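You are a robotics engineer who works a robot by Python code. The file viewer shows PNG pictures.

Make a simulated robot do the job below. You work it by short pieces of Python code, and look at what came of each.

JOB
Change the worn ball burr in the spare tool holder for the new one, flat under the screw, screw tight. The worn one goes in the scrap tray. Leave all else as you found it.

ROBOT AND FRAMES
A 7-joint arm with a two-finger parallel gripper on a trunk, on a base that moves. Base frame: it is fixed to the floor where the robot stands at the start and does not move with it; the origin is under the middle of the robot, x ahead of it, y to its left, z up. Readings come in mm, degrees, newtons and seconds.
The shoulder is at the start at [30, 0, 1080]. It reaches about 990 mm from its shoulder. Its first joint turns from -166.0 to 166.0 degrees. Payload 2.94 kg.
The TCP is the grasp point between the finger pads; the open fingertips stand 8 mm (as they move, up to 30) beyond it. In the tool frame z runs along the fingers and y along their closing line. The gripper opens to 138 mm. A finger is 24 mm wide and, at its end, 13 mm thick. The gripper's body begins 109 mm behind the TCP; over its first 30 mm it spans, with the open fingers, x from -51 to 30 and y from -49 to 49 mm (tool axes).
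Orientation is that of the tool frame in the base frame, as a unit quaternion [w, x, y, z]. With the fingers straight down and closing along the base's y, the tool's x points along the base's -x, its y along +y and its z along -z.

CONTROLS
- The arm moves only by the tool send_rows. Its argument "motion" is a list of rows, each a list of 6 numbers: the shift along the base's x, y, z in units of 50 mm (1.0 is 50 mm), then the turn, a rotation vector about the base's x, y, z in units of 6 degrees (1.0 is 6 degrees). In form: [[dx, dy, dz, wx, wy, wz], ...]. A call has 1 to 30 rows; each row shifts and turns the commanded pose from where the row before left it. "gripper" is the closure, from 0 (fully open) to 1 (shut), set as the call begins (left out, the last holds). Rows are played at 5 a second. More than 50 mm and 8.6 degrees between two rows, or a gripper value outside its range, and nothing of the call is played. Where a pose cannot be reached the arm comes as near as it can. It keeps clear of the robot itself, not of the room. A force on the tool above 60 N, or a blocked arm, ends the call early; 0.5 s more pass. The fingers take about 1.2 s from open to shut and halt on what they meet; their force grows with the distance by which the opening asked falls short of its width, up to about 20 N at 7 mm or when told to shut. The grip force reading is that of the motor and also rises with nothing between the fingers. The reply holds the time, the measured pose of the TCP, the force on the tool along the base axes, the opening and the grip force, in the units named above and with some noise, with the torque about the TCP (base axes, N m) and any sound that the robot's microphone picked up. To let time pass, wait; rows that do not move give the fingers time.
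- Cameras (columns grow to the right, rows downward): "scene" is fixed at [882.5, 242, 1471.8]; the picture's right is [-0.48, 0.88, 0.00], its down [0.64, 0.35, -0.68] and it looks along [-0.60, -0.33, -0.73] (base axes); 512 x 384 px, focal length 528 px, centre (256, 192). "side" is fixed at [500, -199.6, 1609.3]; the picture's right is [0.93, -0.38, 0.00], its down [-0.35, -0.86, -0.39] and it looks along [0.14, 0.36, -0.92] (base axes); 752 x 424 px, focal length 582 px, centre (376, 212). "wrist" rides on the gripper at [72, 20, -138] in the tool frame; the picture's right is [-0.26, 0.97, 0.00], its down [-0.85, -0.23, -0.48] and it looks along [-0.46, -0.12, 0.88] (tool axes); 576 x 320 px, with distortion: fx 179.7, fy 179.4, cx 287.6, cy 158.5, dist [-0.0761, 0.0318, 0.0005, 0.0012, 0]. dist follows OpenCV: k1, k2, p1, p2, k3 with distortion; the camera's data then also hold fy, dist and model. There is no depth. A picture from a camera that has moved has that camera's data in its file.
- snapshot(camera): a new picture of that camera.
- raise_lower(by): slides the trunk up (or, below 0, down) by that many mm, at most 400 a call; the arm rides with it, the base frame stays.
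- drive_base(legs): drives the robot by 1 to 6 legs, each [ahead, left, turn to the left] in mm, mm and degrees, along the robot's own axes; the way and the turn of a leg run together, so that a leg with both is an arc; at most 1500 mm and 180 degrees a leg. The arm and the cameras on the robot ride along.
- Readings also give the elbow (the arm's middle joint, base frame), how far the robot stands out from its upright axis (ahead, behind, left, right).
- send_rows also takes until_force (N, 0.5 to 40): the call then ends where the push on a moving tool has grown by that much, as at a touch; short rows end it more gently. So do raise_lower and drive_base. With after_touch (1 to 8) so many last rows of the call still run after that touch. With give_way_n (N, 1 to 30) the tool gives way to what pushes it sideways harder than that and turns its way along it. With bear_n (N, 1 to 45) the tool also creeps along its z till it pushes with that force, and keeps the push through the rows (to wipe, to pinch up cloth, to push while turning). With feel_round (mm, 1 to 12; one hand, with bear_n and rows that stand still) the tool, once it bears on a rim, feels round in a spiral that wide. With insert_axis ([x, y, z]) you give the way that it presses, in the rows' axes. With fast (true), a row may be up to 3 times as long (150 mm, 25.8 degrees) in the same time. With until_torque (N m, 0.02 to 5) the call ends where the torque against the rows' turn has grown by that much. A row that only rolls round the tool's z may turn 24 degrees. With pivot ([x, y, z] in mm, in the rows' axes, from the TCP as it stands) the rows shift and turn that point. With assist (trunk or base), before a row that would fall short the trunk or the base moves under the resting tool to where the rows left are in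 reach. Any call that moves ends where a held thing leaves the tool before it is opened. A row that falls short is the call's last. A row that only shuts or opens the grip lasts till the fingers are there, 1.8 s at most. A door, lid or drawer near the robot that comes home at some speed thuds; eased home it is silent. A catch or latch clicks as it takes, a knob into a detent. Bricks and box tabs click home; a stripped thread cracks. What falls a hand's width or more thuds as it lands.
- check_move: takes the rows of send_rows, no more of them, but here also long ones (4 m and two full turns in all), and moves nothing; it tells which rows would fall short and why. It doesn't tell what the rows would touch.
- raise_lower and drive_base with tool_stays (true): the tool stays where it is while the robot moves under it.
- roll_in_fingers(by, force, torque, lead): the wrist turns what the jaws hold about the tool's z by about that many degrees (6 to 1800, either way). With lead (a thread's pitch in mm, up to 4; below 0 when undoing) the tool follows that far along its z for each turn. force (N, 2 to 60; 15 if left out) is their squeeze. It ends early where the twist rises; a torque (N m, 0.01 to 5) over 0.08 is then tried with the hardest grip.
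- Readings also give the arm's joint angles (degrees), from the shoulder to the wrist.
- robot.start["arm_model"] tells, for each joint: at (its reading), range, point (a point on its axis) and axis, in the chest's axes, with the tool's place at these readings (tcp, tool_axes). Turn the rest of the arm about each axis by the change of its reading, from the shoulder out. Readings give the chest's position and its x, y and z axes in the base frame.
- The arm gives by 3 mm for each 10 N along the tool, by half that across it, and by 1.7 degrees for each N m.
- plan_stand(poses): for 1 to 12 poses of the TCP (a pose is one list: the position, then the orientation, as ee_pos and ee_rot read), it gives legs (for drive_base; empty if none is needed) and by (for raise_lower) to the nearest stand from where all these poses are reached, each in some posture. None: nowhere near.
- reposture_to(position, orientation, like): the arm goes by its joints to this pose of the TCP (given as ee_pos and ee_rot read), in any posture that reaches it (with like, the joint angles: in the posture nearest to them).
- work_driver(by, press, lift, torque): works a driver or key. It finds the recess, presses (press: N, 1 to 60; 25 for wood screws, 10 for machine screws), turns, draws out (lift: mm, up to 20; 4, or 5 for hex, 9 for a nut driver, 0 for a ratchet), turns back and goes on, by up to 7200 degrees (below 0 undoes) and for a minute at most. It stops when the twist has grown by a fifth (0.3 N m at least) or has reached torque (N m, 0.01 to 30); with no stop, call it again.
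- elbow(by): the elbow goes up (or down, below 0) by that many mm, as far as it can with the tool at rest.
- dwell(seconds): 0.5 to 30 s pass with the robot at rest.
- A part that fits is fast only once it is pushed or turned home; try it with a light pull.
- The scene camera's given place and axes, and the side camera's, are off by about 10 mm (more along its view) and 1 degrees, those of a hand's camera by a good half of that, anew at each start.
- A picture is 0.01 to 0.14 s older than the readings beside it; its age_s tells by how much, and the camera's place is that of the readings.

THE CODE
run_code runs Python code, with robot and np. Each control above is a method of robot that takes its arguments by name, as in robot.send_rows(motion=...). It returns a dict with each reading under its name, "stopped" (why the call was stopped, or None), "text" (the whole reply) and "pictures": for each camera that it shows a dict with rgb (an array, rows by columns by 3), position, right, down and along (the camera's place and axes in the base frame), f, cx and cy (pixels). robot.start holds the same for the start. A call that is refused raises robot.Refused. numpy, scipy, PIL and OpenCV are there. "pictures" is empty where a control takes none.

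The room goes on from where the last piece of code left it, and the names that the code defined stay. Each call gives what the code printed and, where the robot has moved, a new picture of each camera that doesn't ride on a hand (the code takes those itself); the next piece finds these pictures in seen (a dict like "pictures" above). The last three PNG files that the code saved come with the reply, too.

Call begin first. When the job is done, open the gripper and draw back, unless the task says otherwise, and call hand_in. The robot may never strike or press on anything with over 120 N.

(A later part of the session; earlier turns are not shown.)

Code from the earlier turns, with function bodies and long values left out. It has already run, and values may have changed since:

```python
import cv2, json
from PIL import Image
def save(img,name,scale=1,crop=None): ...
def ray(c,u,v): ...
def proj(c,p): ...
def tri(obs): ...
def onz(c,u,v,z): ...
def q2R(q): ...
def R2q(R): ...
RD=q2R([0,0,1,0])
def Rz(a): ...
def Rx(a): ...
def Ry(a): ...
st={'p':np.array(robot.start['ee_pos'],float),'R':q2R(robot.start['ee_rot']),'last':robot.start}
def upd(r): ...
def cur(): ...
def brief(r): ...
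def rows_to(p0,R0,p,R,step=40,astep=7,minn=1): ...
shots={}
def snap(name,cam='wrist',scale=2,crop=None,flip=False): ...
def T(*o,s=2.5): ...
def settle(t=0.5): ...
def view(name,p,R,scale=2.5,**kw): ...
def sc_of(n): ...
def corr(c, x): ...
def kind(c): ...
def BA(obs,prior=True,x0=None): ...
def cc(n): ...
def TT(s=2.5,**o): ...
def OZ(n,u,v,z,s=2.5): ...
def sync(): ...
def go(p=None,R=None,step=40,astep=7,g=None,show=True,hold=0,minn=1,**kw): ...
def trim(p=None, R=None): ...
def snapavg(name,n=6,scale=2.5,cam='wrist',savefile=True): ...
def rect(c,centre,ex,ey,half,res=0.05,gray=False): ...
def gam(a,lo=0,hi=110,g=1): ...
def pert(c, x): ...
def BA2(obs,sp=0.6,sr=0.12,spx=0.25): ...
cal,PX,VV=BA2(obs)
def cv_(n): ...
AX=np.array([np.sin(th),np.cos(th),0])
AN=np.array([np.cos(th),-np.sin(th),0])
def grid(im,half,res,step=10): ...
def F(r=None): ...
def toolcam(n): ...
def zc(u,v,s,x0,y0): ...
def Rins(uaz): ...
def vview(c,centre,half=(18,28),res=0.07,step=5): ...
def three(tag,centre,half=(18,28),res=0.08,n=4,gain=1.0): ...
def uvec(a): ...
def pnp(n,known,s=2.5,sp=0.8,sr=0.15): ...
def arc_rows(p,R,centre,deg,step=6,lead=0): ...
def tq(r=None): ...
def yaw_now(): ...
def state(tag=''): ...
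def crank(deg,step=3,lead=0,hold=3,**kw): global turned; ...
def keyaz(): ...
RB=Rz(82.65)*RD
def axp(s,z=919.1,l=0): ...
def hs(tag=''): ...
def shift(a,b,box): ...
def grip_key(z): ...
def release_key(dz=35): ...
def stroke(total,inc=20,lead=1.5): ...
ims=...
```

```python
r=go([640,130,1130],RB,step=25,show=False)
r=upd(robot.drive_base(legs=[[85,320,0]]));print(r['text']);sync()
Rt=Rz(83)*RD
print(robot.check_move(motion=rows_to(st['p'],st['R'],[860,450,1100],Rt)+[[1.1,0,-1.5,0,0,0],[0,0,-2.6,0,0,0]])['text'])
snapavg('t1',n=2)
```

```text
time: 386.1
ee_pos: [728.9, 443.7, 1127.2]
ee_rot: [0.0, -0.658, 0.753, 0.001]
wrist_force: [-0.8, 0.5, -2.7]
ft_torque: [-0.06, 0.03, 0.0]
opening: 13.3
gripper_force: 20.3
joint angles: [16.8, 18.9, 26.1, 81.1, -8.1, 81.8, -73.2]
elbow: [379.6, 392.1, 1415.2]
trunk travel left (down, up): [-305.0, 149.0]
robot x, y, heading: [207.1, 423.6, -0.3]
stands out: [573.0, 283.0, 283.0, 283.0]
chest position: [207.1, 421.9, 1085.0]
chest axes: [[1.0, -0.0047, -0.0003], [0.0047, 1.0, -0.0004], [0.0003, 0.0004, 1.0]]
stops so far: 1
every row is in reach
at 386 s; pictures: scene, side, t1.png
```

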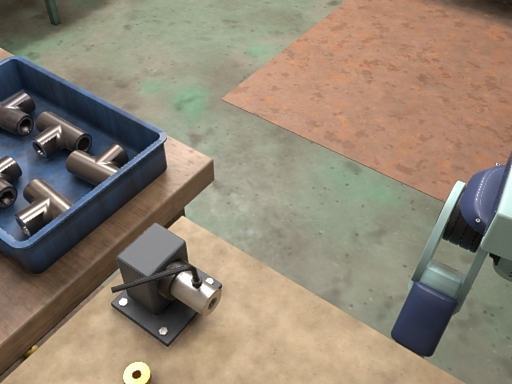

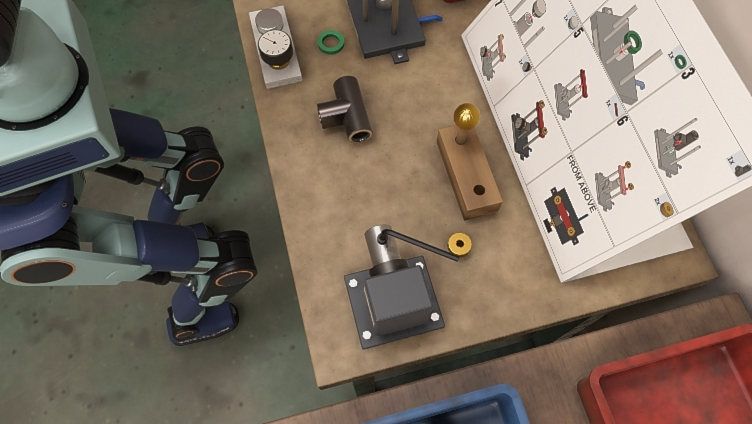

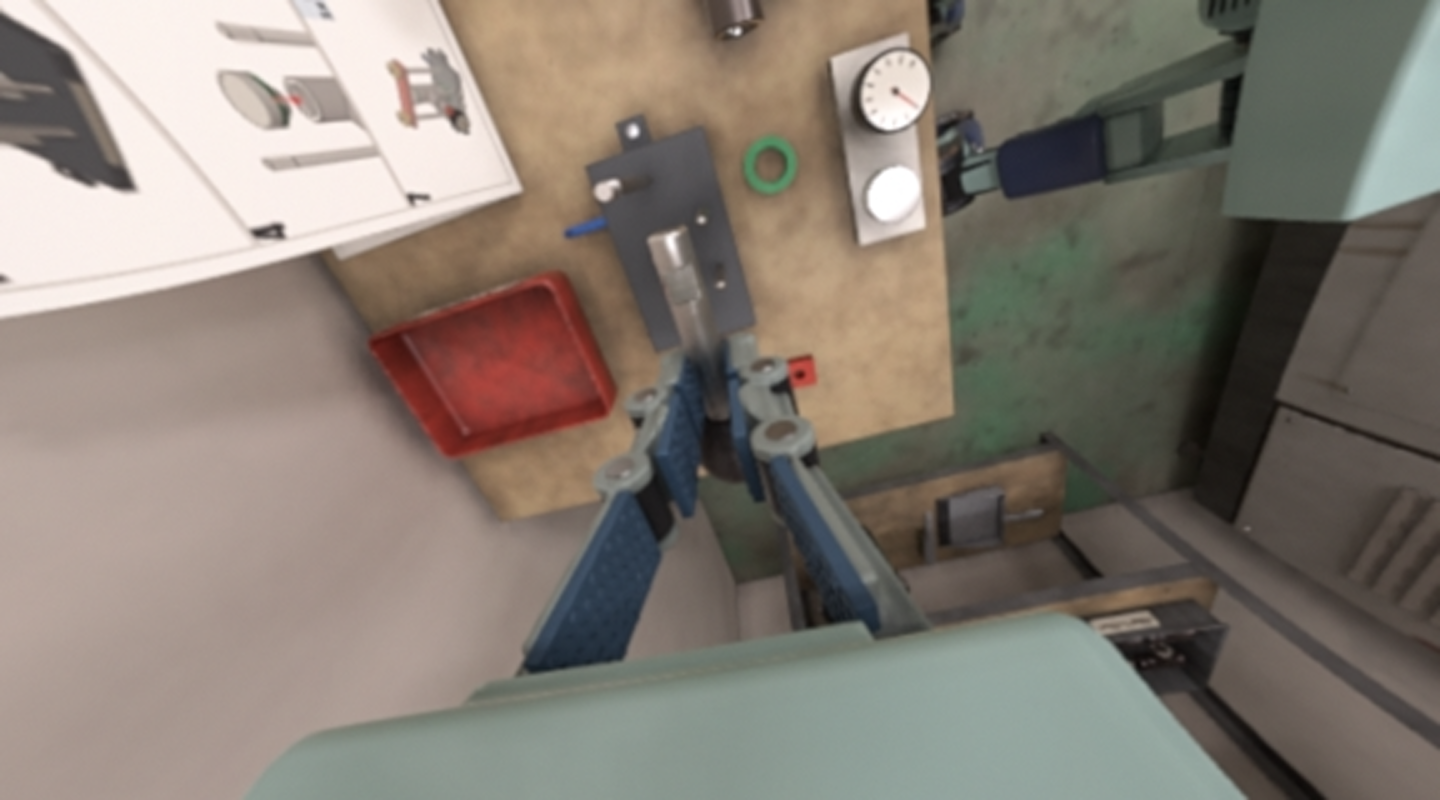

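```python
view('t2',[860,470,1100],Rt,step=20)
```

```text
t2 [860.0, 468.4, 1101.6] [0.003, -0.66, 0.751, 0.001] [4.4, 45.8, 23.4, 42.1, -16.3, 94.1, -71.8]
at 388 s; pictures: scene, side, t2.png
```

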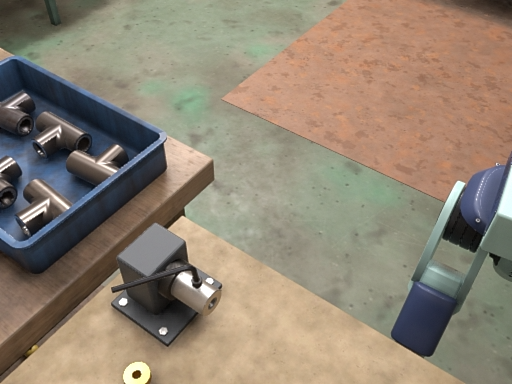

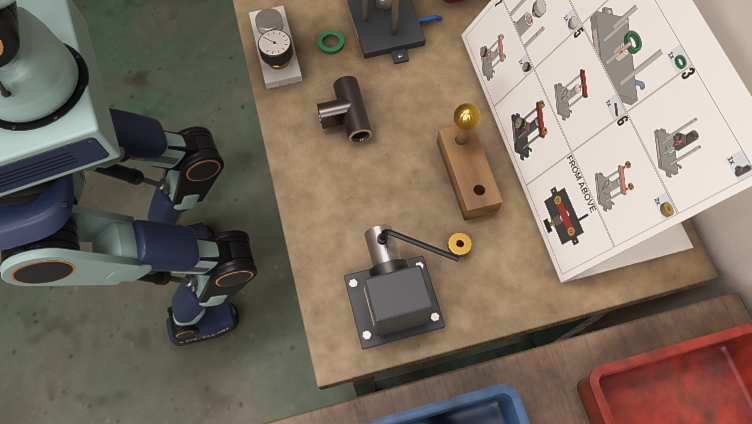

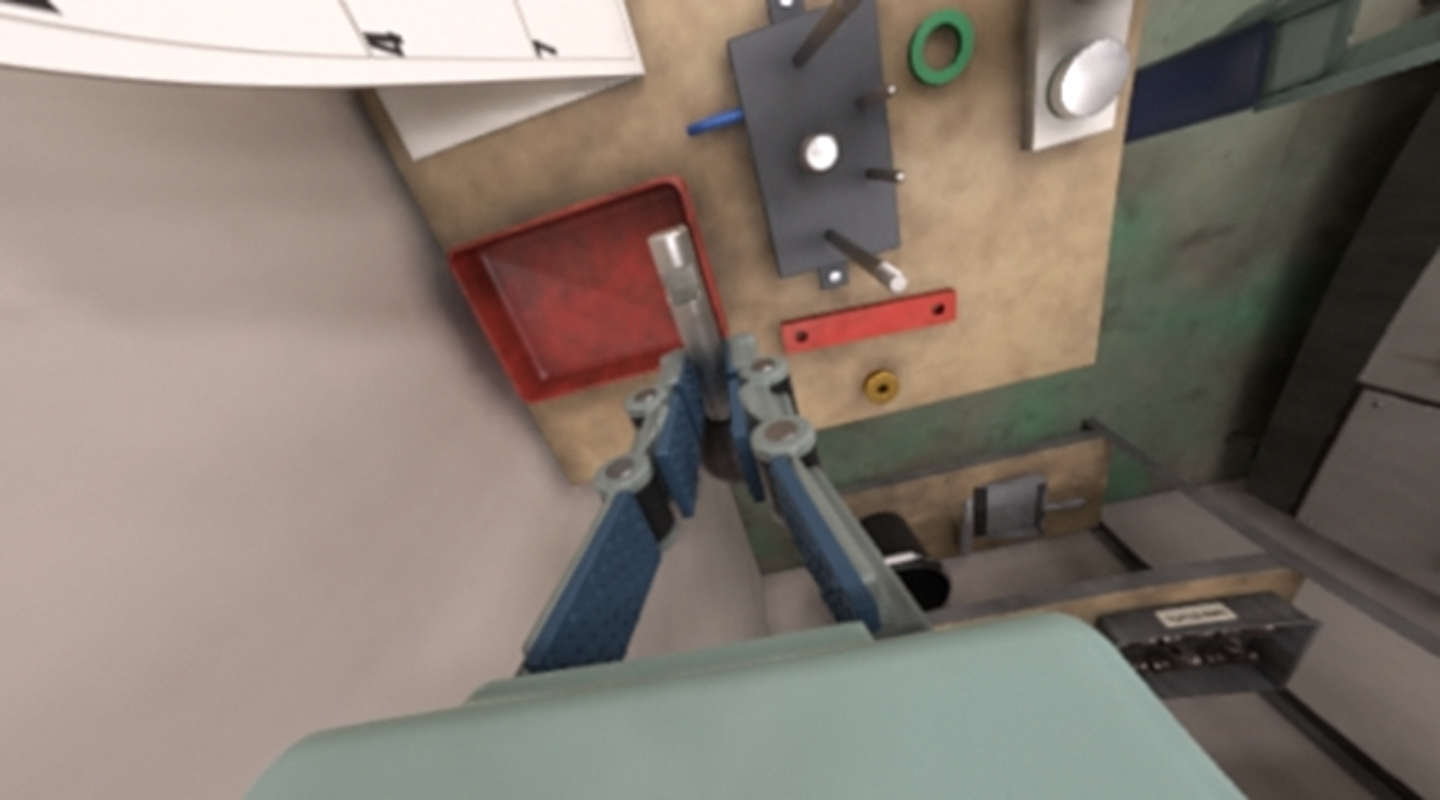

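```python
cs=[TT(t1=(556,283),t2=(682,177)),TT(t1=(369,345),t2=(449,256)),TT(t1=(450,458),t2=(527,403))]
for c in cs: print(c)
print('floor',TT(t1=(405,338),t2=(482,256)),TT(t1=(467,434),t2=(546,378)))
print('board',TT(t1=(523,190),t2=(644,74)),TT(t1=(268,232),t2=(385,43)))
print('rod2',TT(b1=(981,507),t2=(895,280)))
a=np.rot90(shots['c10']['rgb'][195:255,480:515],1)
b=np.rot90(shots['t2']['rgb'][228:263,450:510],2)
Image.fromarray(np.hstack([cv2.resize(np.ascontiguousarray(x),None,fx=10,fy=10,interpolation=cv2.INTER_CUBIC) for x in (a,b)])).save('lab.png')
```

```text
(array([855.25, 400.71, 902.99]), [2.61, 2.61])
(array([1031.9 ,  377.38,  915.51]), [1.32, 1.32])
(array([1060.25,  508.96,  899.5 ]), [1.63, 1.63])
floor (array([1031.68,  386.64,  875.24]), [1.93, 1.93]) (array([1043.73,  500.32,  877.1 ]), [0.93, 0.93])
board (array([855.26, 326.24, 861.37]), [0.59, 0.59]) (array([ 936.91,  302.92, 1017.8 ]), [0.18, 0.18])
rod2 (array([ 768.94,  480.06, 1023.05]), [0.85, 0.85])
at 388 s; pictures: lab.png
```

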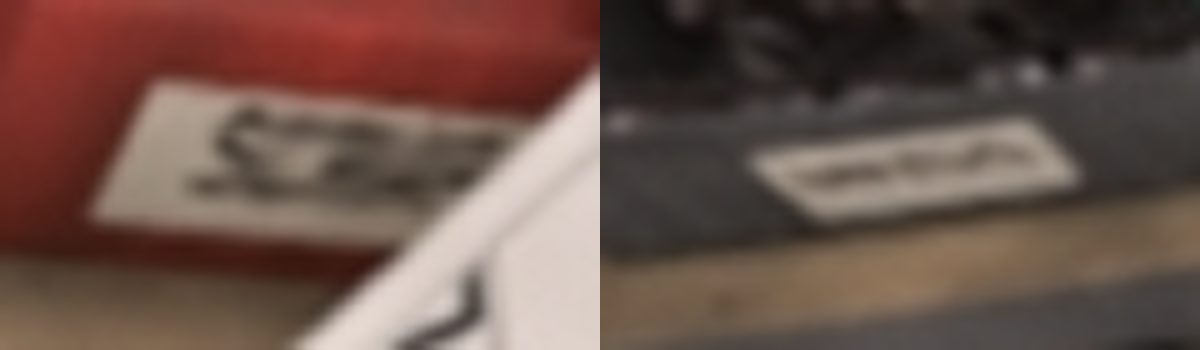

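```python
Rt2=Rz(-7.4)*Ry(-7)*RD
r=go([870,465,1100],Rz(40)*RD,show=False)
r=go([880,462,1095],Rt2,show=False)
print(robot.check_move(motion=rows_to(st['p'],st['R'],[945,452,1000],Rt2)+[[0,0,-2.2,0,0,0]])['text'])
r=go([945,452,1000],Rt2,step=20);print(r['joint angles'],r['elbow'])
snapavg('t3',n=2)
```

```text
every row is in reach
t 393.8 pos [942.4, 452.7, 1000.3] rot [0.062, 0.064, 0.996, -0.005] F [-0.6, 0.1, -2.0] T [0.04, 0.02, -0.04] open 13.3 gf 19.7 stop None
[-1.3, 57.8, 6.7, 34.4, -7.4, 81.0, 12.4] [558.9, 428.2, 1248.6]
at 394 s; pictures: scene, side, t3.png
```

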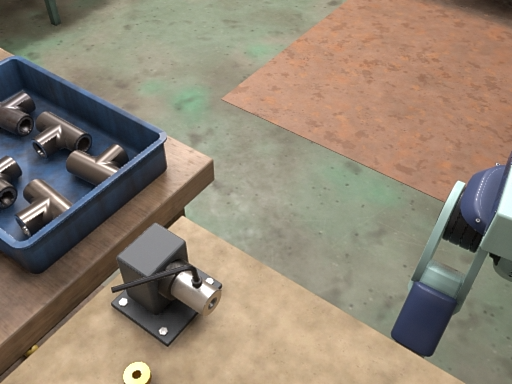

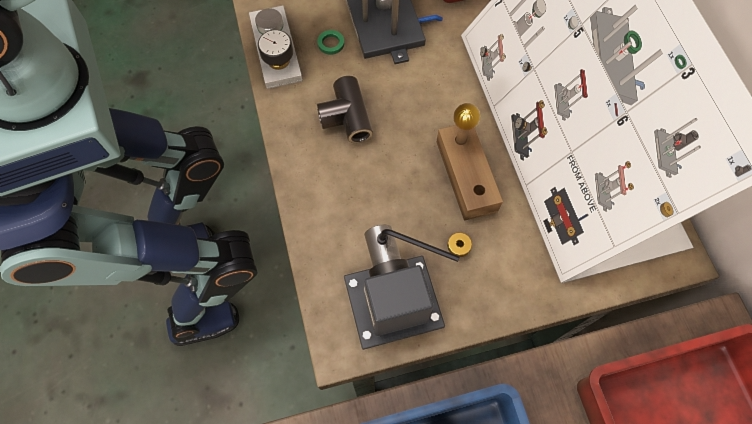

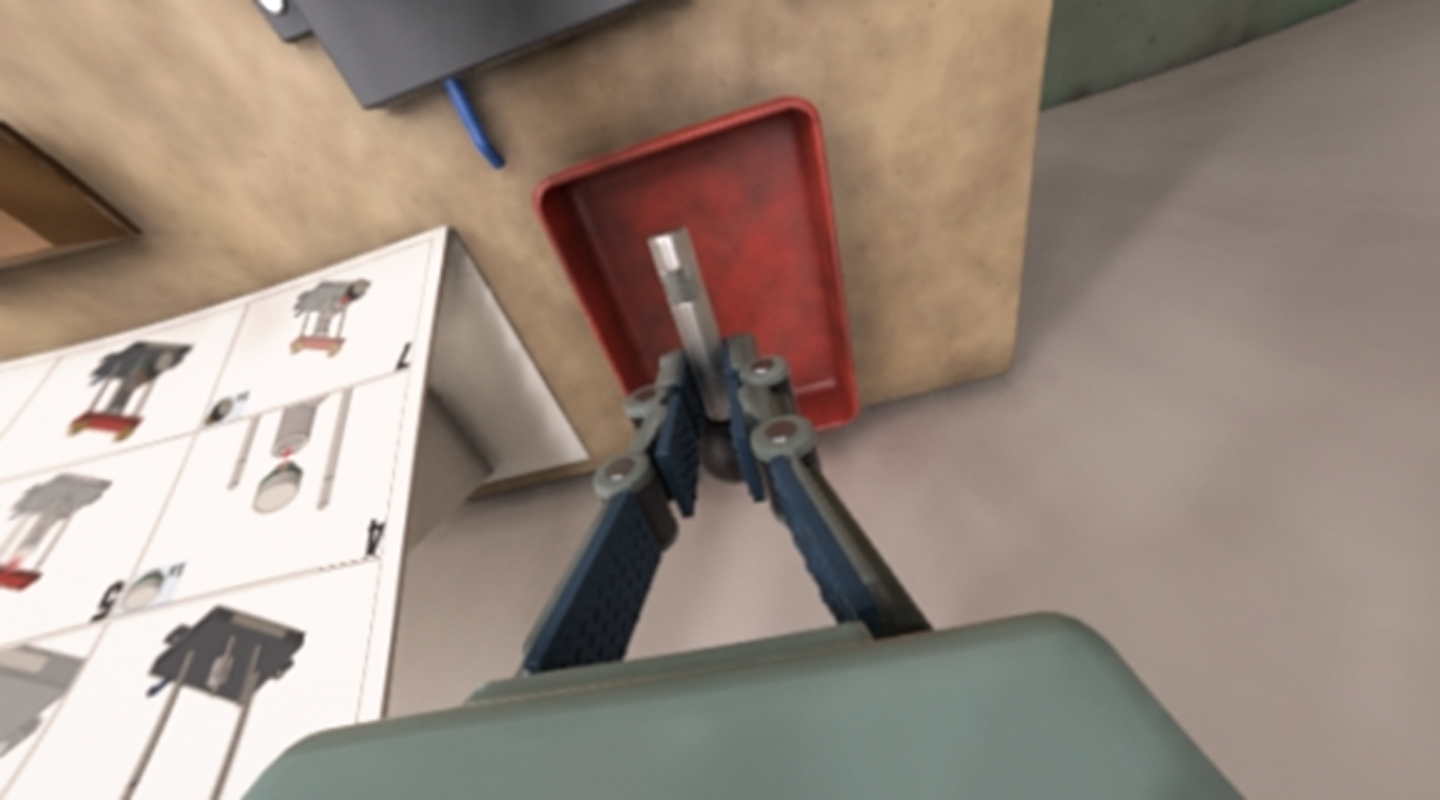

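```python
print(OZ('t3',533,186,907),OZ('t3',815,95,907),OZ('t3',860,422,907))
print('shank end',cur()[0]+cur()[1].apply([58,0,18]))
r=go([948,452,915],Rt2,step=8,until_force=4)
if not r['stopped']:
    r=go([948,452,885],Rt2,step=1.5,until_force=3)
r=settle();print(F(),r['elbow'])
snapavg('t4',n=2)
```

```text
[856.73 399.57 907.  ] [874.64 531.   907.  ] [1059.72  506.9   907.  ]
shank end [887.53 459.74 975.24]
t 397.6 pos [947.7, 453.5, 915.7] rot [0.062, 0.064, 0.996, -0.005] F [0.0, 0.0, -3.3] T [-0.06, 0.03, -0.02] open 13.3 gf 20.1 stop None
!! stopped in row 16: the force on the tool changed by as much as was asked; the commanded pose now lies on the row's line, as far along as the tool got []
t 401.4 pos [947.9, 452.5, 896.1] rot [0.062, 0.064, 0.996, -0.005] F [-0.3, -0.2, -0.9] T [0.04, 0.04, 0.02] open 13.3 gf 19.9 stop stopped in row 16: the force on the tool changed by as much as was asked; the commanded pose now lies on the row's line, as far along as the tool got
[ 0.11 -0.03 -1.58] [566.2, 430.6, 1226.4]
at 402 s; pictures: scene, side, t4.png
```

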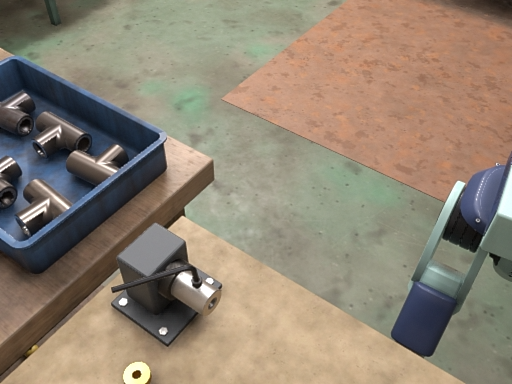

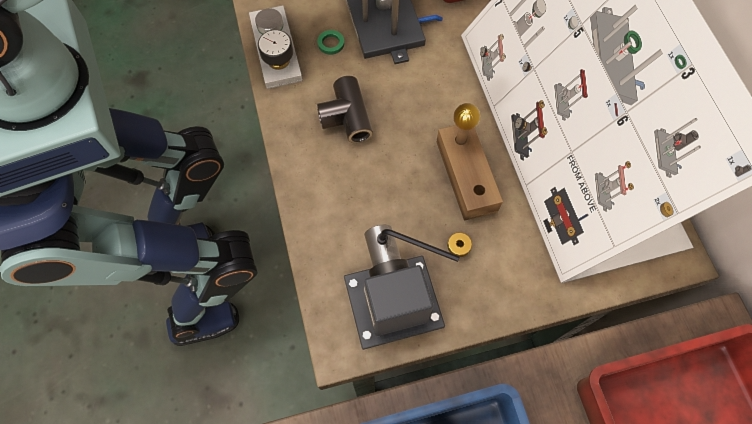

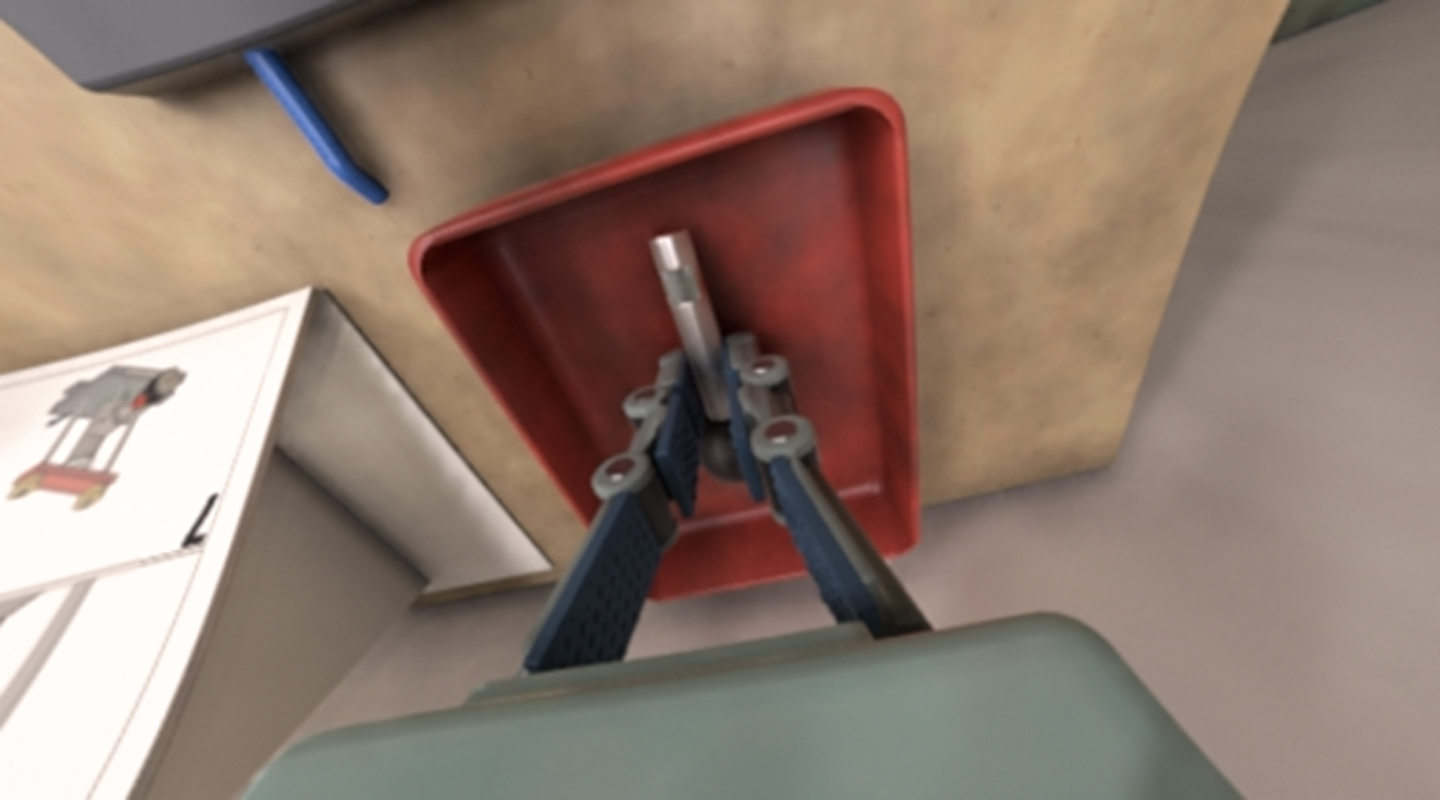

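```python
go(g=0.87,hold=3,show=False);r=go(g=0.72,hold=4)
settle(1)
r=go(st['p']+[-6,0,60],step=8,until_force=4)
r=go([925,455,1030],step=20)
settle(1)
snapavg('t5',n=2)
r=go([860,455,1110],step=20)
r=go([680,455,1130],Rz(-7.4)*RD,step=25)
```

```text
t 404.8 pos [947.9, 452.5, 896.1] rot [0.062, 0.064, 0.996, -0.005] F [0.7, 0.9, -0.2] T [0.01, -0.03, 0.0] open 38.8 gf 0.1 stop None
t 408.6 pos [940.8, 453.2, 956.1] rot [0.062, 0.064, 0.996, -0.005] F [0.3, 0.2, -0.1] T [-0.01, -0.01, 0.0] open 38.8 gf 0.0 stop None
t 409.9 pos [924.6, 452.8, 1029.8] rot [0.062, 0.064, 0.996, -0.005] F [0.1, 0.1, 0.0] T [0.03, 0.0, -0.01] open 38.8 gf 0.0 stop None
t 412.5 pos [859.2, 454.9, 1109.5] rot [0.062, 0.064, 0.996, -0.005] F [0.9, 0.1, -0.2] T [0.02, 0.03, -0.01] open 38.8 gf 0.1 stop None
t 414.5 pos [678.4, 454.9, 1128.4] rot [0.002, 0.064, 0.998, 0.001] F [0.4, -0.3, 0.2] T [0.02, 0.03, -0.03] open 38.8 gf 0.0 stop None
at 414 s; pictures: scene, side, t5.png
```

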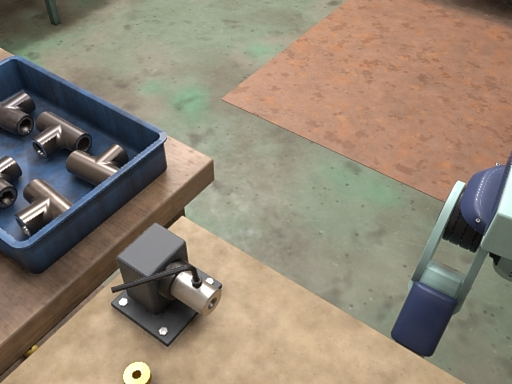

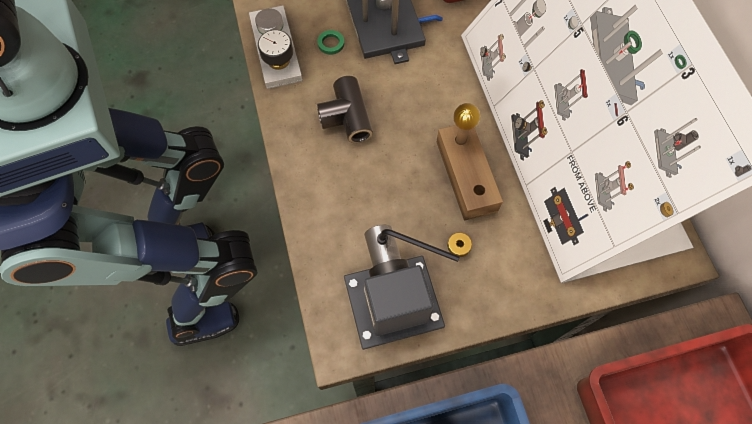

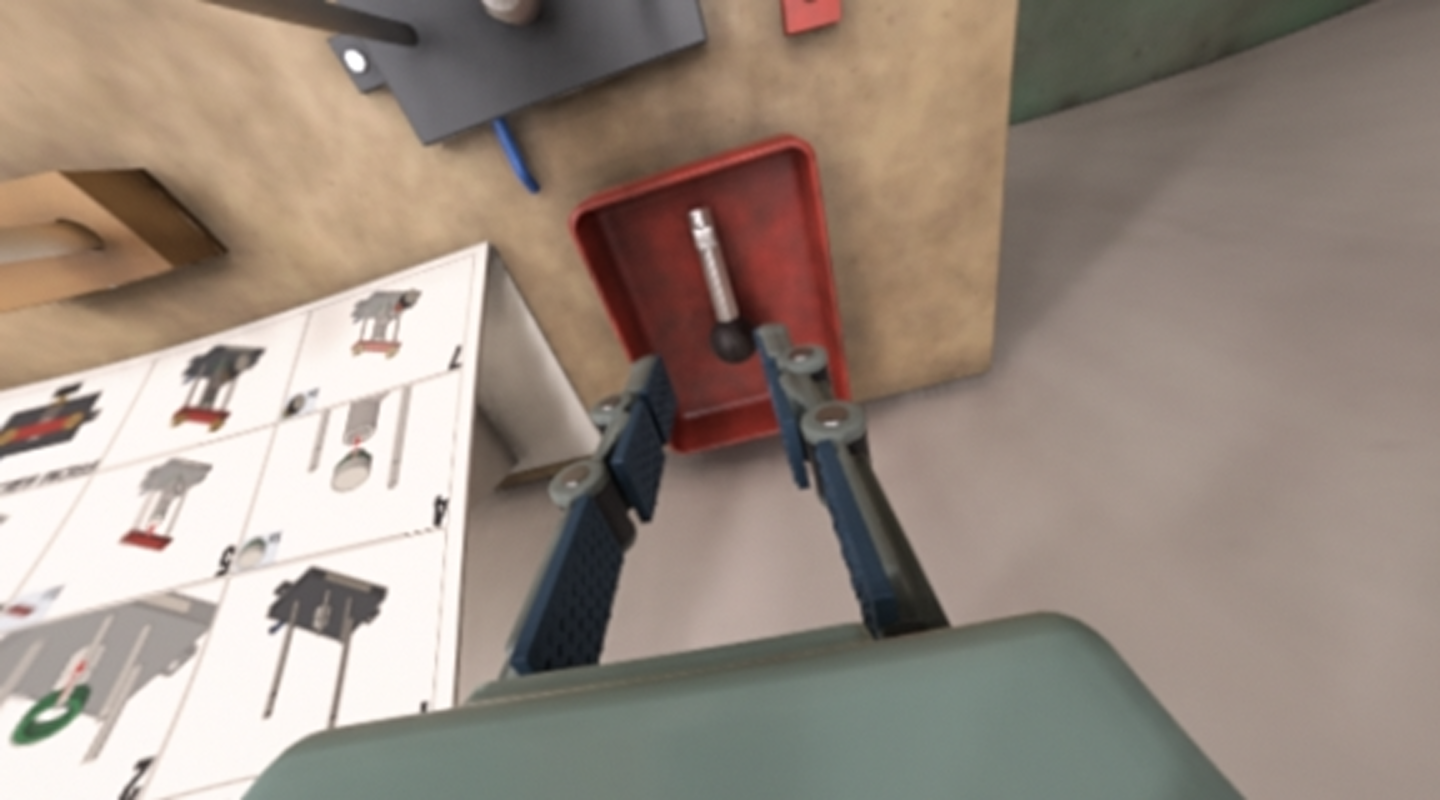

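```python
r=upd(robot.drive_base(legs=[[-57,-272,0]]));sync();print(r['robot x, y, heading'],r['stopped'],r['ee_pos'])
GOLD=PX['gold'].copy()
RG=Rz(-7.35)*RD
view('n1',[GOLD[0],GOLD[1],1030],RG,step=20,g=0.6)
```

```text
[149.9, 152.9, -0.3] None [620.8, 184.5, 1127.9]
n1 [760.8, 139.6, 1028.2] [0.001, 0.063, 0.998, 0.001] [3.9, 35.1, 4.9, 70.4, -2.8, 74.5, 8.0]
at 420 s; pictures: scene, side, n1.png
```

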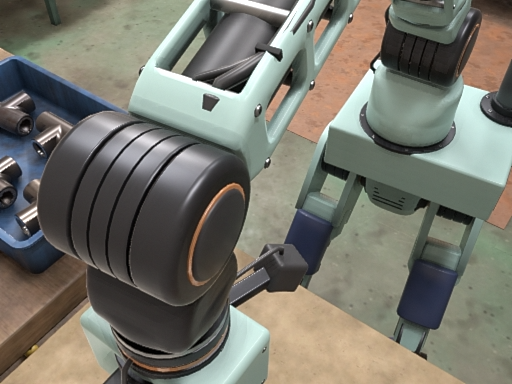

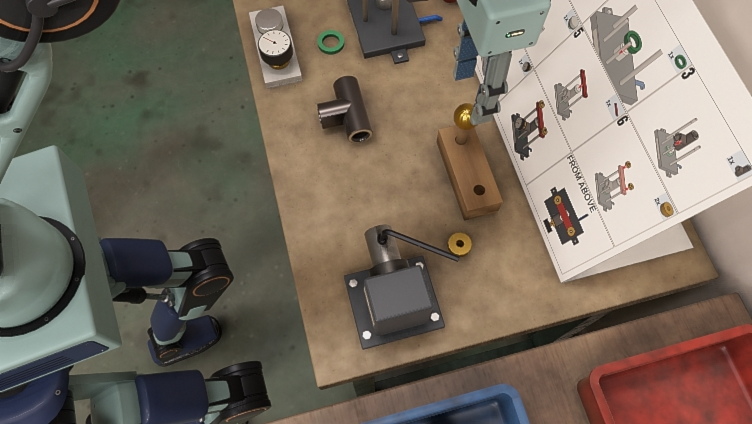

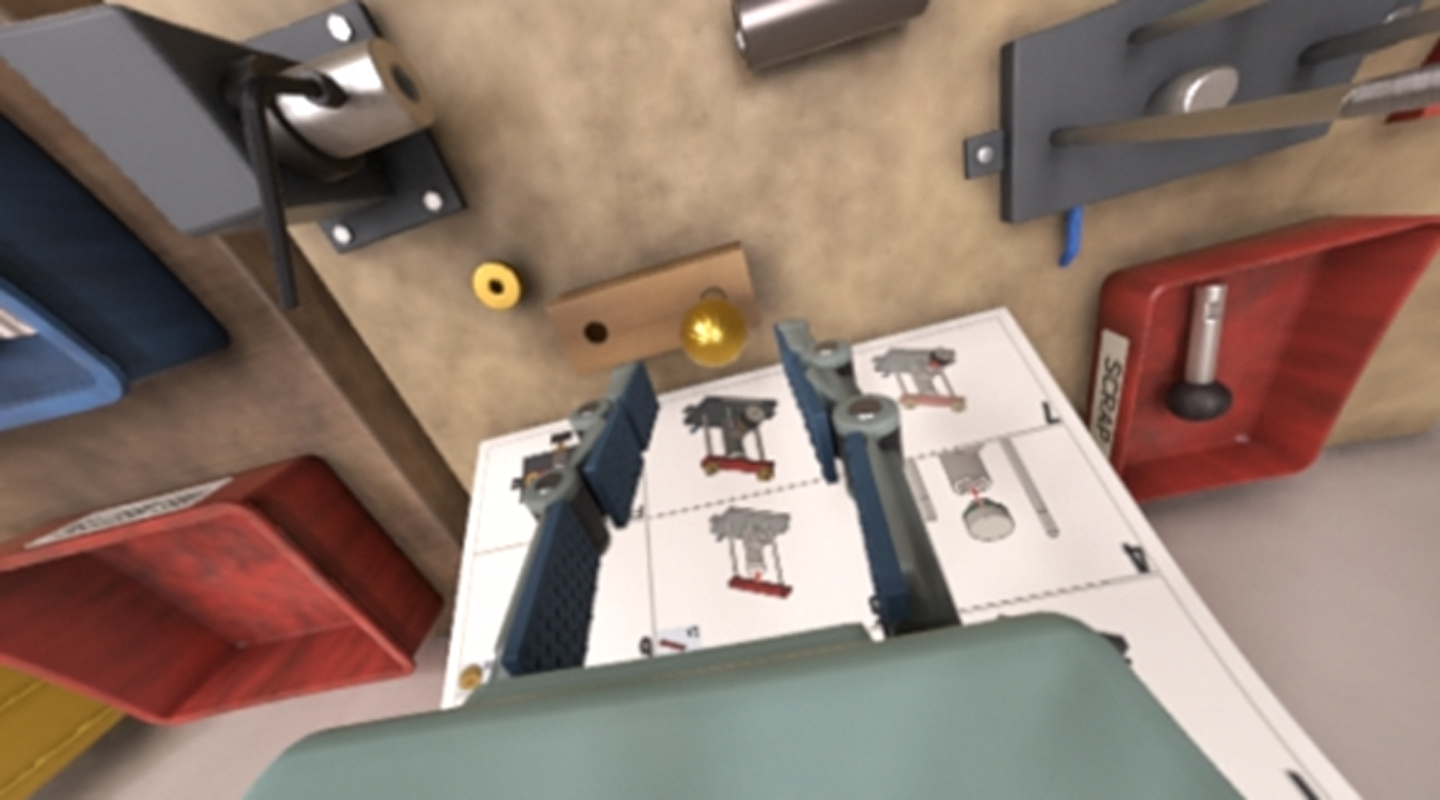

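```python
g_=OZ('n1',713.5,332,956);print(g_)
off=cur()[0]-st['p']
tgt=np.array([(g_[0]+GOLD[0])/2,(g_[1]+GOLD[1])/2,972])
r=go(tgt,RG,step=6,until_force=3);
r=go(g=0.71,hold=3,show=False)
r=go(g=1.0,hold=4);print(F())
r=go(st['p']+[0,0,22],step=2,hold=3,until_force=10);print(F())
snapavg('n2',n=5);snapavg('n2side',cam='side',n=5,savefile=False)
uv=proj(cc('n2side'),[760,139.5,915]).astype(int)
a=cv2.resize(shots['n2side']['rgb'][uv[1]-30:uv[1]+20,uv[0]-25:uv[0]+25],None,fx=14,fy=14,interpolation=cv2.INTER_CUBIC)
b=cv2.resize(shots['n2']['rgb'][105:155,260:310],None,fx=14,fy=14,interpolation=cv2.INTER_CUBIC)
Image.fromarray(np.hstack([a,b])).save('kk.png')
```

```text
[759.27 140.64 956.  ]
t 422.8 pos [760.6, 141.2, 971.9] rot [0.001, 0.063, 0.998, 0.001] F [-0.2, 0.2, -0.5] T [0.01, 0.0, -0.01] open 55.0 gf 0.0 stop None
t 425.3 pos [760.6, 141.1, 972.2] rot [0.001, 0.063, 0.998, 0.001] F [-0.2, 0.5, 0.9] T [0.03, -0.02, -0.01] open 35.4 gf 20.1 stop None
[-0.06 -0.04  0.02]
t 428.3 pos [761.9, 141.1, 993.2] rot [0.001, 0.063, 0.998, 0.001] F [0.0, -0.9, -2.8] T [0.01, 0.0, -0.04] open 35.4 gf 20.3 stop None
[-0.18 -0.04 -2.86]
at 428 s; pictures: scene, side, n2.png, kk.png
```

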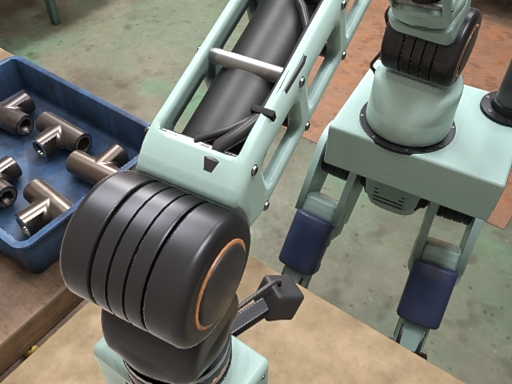

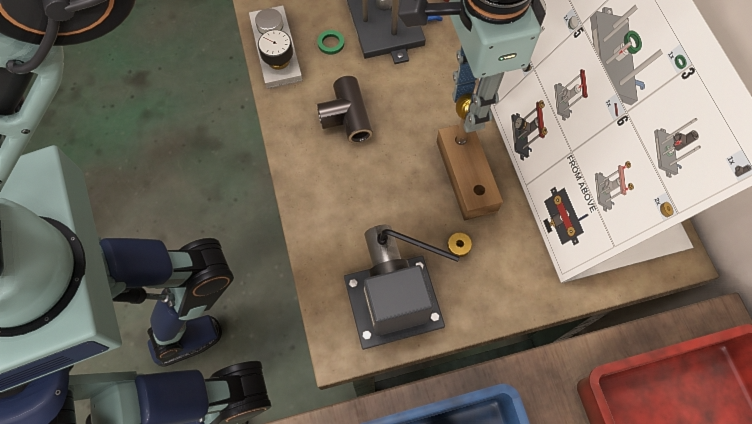

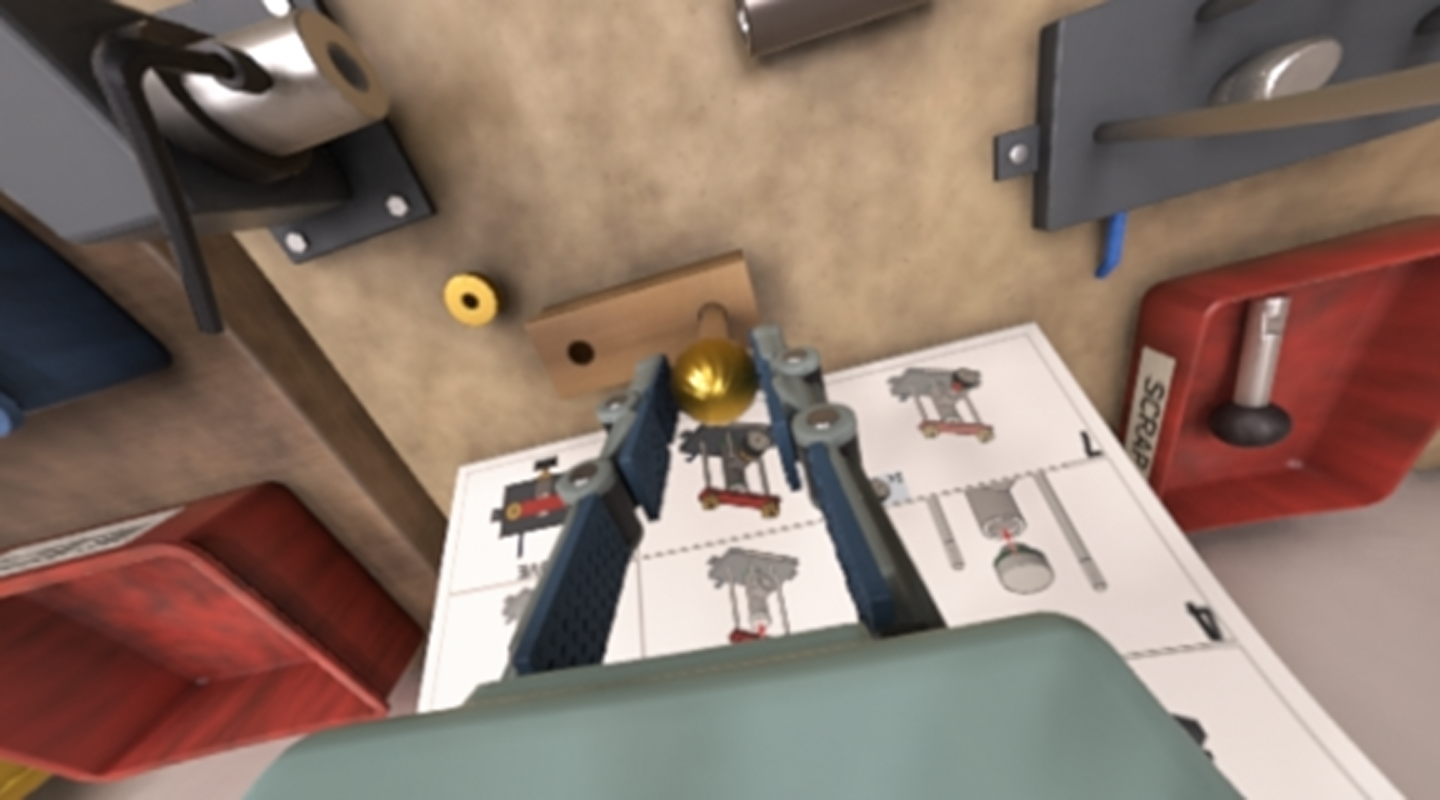

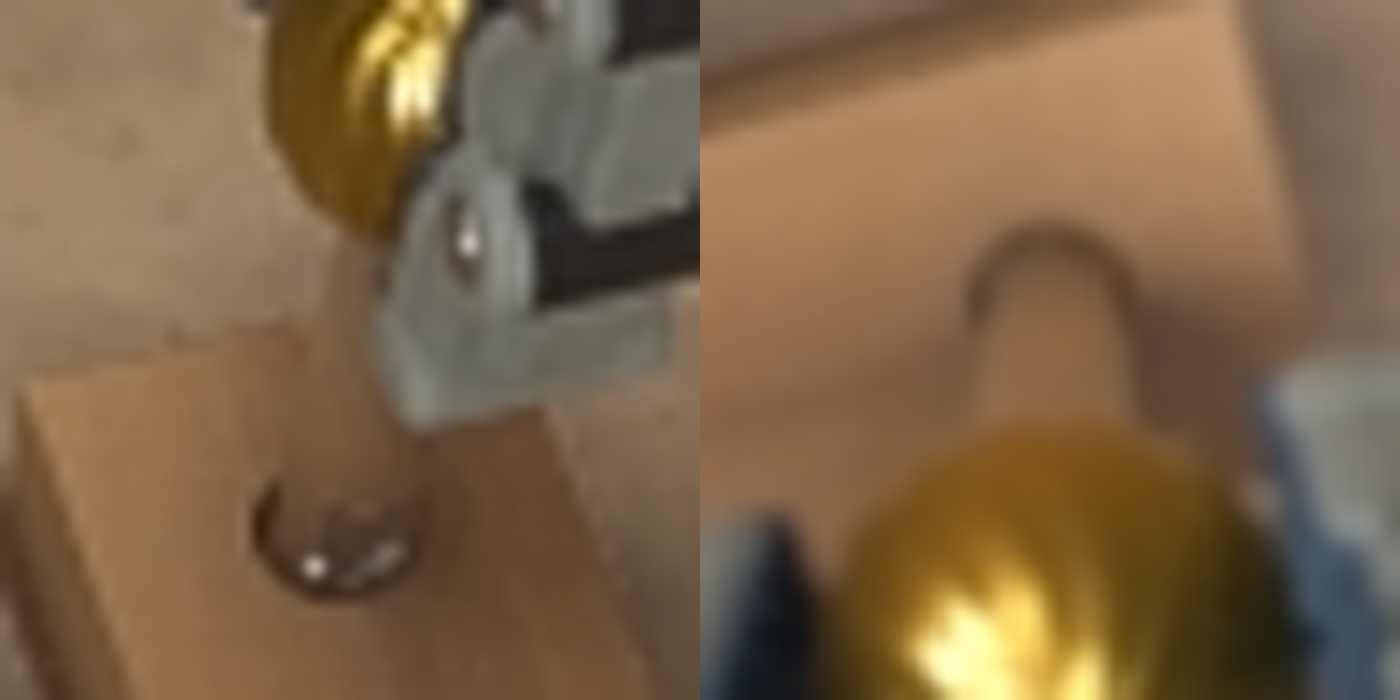

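```python
def shankview(tag):
    c=snapavg(tag,cam='side',n=6,savefile=False)
    return gam(vview(cc(c),[760,140,905],(14,14),0.08)[0].astype(float),0,200)
go(st['p']+[0,0,3],show=False,hold=2)
ims=[shankview('n3_0')]
for a in [-20,-40,-60,-80]:
    r=go(None,Rz(-7.35+a)*RD,astep=4,hold=3,show=False,until_force=5);print(a,cur()[0],F(),r['ft_torque'])
    ims.append(shankview('n3_%d'%-a))
Image.fromarray(np.vstack([np.hstack(ims[:3]),np.hstack(ims[3:]+[0*ims[0]])])).save('kk.png')
```

```text
-20 [760.8 140.2 997.1] [-0.16 -0.09 -2.65] [-0.01, 0.0, 0.0]
-40 [761.5 140.3 996.4] [ 0.15  0.1  -2.86] [0.02, -0.02, -0.01]
-60 [760.6 140.8 997. ] [ 1.48  0.63 -2.52] [0.12, -0.17, -0.01]
-80 [761.  140.7 997.2] [ 2.32 -0.25 -2.27] [-0.05, -0.19, 0.01]
at 437 s; pictures: scene, side, kk.png
```

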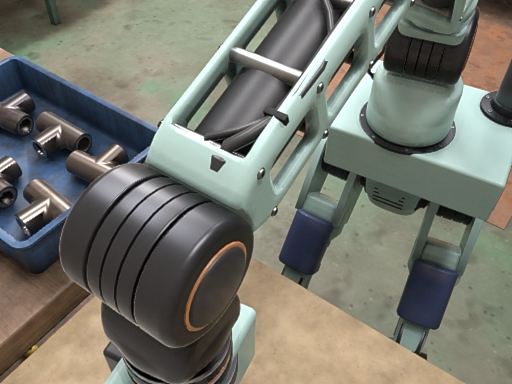

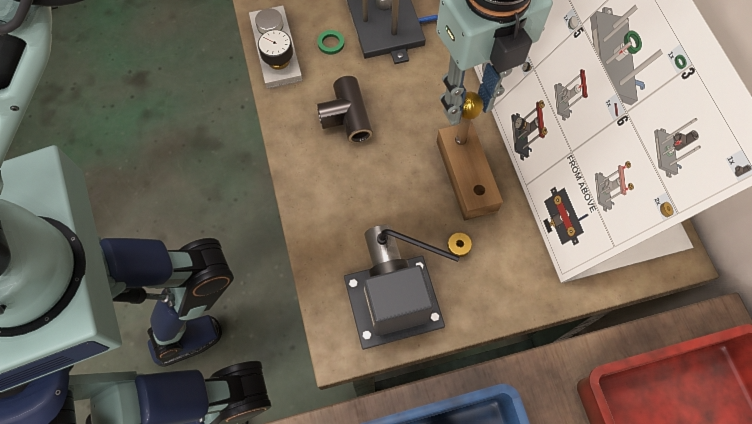

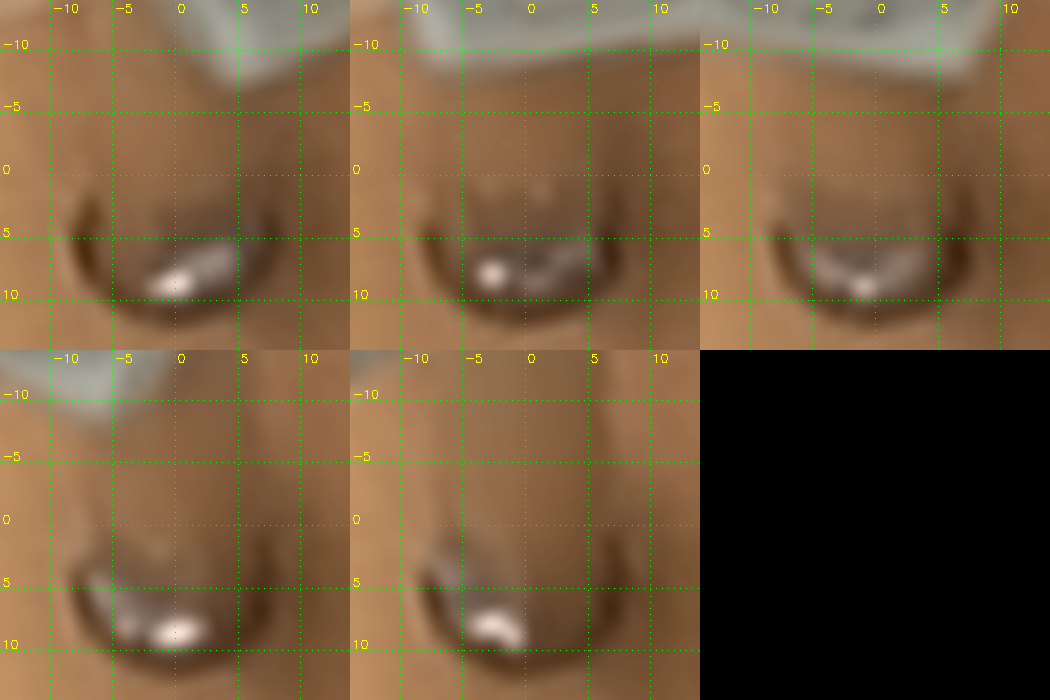

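```python
r=go(st['p']+[1,0,0],hold=3,show=False);print(F())
r=go(st['p']+[0,0,-30],step=1.5,until_force=4);settle();print(F())
r=go(g=0.71,hold=3,show=False);r=go(g=0.6,hold=3)
r=go(st['p']+[0,0,60],step=8,until_force=4)
snapavg('n4',n=2)
def Rside(az,t): return Rz(az)*Ry(-(90-t))*RD
RS=Rside(3,25);print(RS.as_matrix())
pg=np.array([760,140,956-32])-RS.apply([0,0,19]);print(pg)
pre=pg-RS.apply([0,0,60])
rows=rows_to(st['p'],st['R'],[700,140,1050],Rz(3)*RD,40,12)+rows_to(np.array([700,140,1050]),Rz(3)*RD,pre,RS,40,8)+rows_to(pre,RS,pg,RS)
print(len(rows),robot.check_move(motion=rows)['text'])
```

```text
[ 0.71 -0.26 -2.59]
!! stopped in row 20: the force on the tool changed by as much as was asked; the commanded pose now lies on the row's line, as far along as the tool got []
t 442.6 pos [761.9, 140.8, 971.8] rot [-0.002, 0.691, 0.723, -0.001] F [0.6, 0.1, -1.3] T [0.01, -0.01, 0.02] open 35.4 gf 20.0 stop stopped in row 20: the force on the tool changed by as much as was asked; the commanded pose now lies on the row's line, as far along as the tool got
[ 0.08 -0.12 -2.27]
t 445.9 pos [761.5, 139.7, 972.1] rot [0.0, 0.692, 0.722, -0.003] F [0.2, -0.5, -0.1] T [0.0, 0.01, -0.02] open 55.4 gf 0.0 stop None
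t 448.6 pos [762.3, 140.2, 1031.7] rot [0.001, 0.692, 0.722, -0.002] F [-1.0, 0.3, 0.1] T [-0.03, -0.01, 0.01] open 55.4 gf 0.1 stop None
[[-0.42 -0.05  0.91]
 [-0.02  1.    0.05]
 [-0.91  0.   -0.42]]
[742.8  139.1  932.03]
19 every row is in reach
at 449 s; pictures: scene, side, n4.png
```

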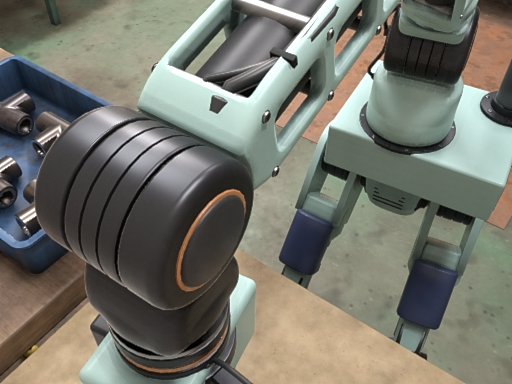

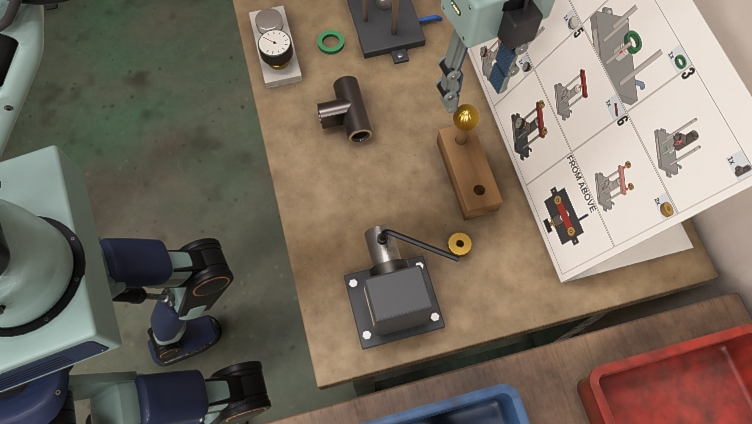

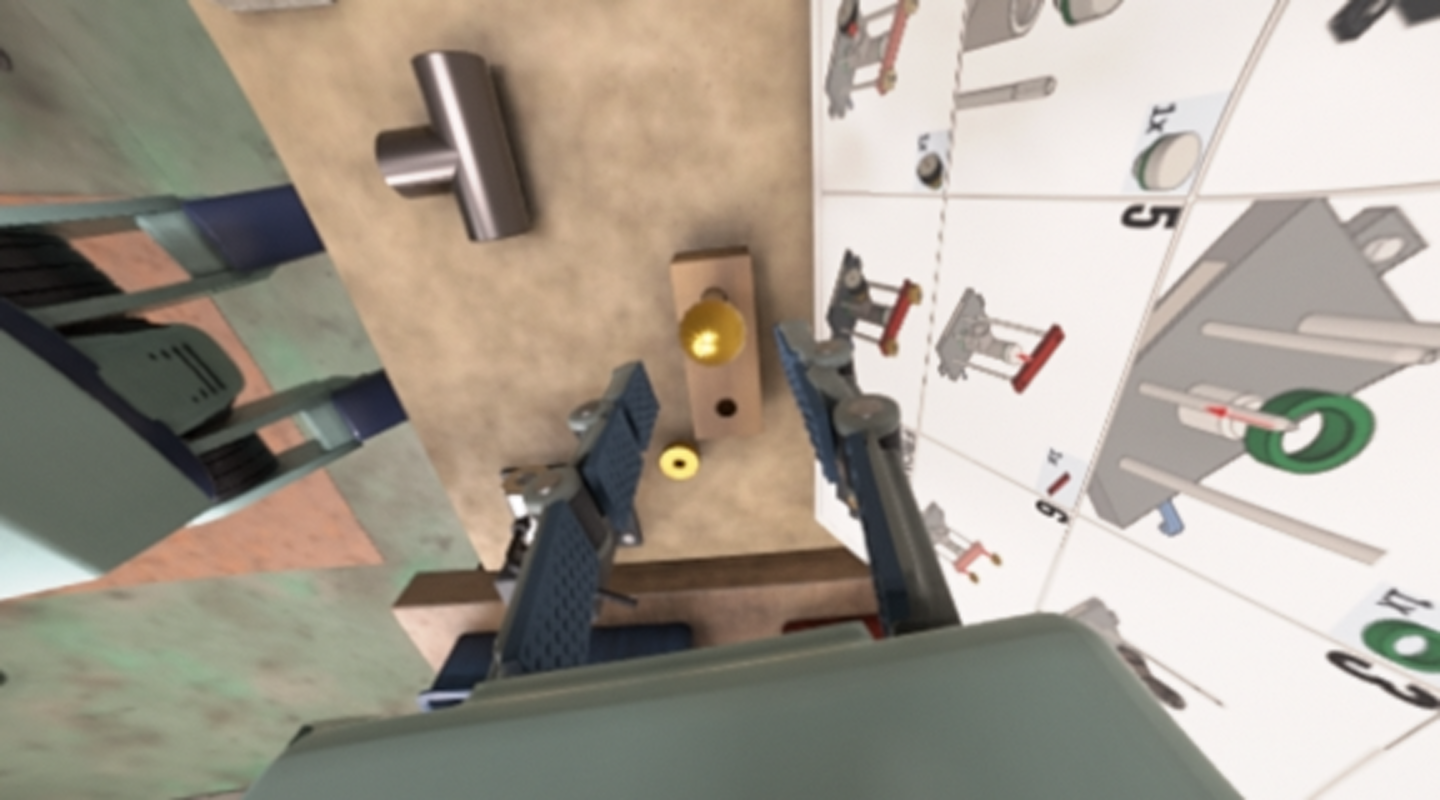

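```python
g2=OZ('n4',712.5,332,956);print(g2)
TILT=20
RS=Rside(3,TILT)
pg=np.array([760.3,140,956-32.5])-RS.apply([0,0,19]);pre=pg-RS.apply([0,0,50])
r=go([690,140,1060],Rz(3)*RD,step=20,astep=8,g=0.78,show=False)
r=go(pre+[0,0,50],RS,step=15,astep=5,show=False)
view('n5',pre,RS,step=6,until_force=4)
```

```text
[759.03 138.51 956.  ]
n5 [697.6, 137.2, 950.7] [0.557, -0.023, 0.83, 0.016] [54.8, 39.2, 51.9, 146.6, 0.0, -57.4, -32.4]
at 458 s; pictures: scene, side, n5.png
```

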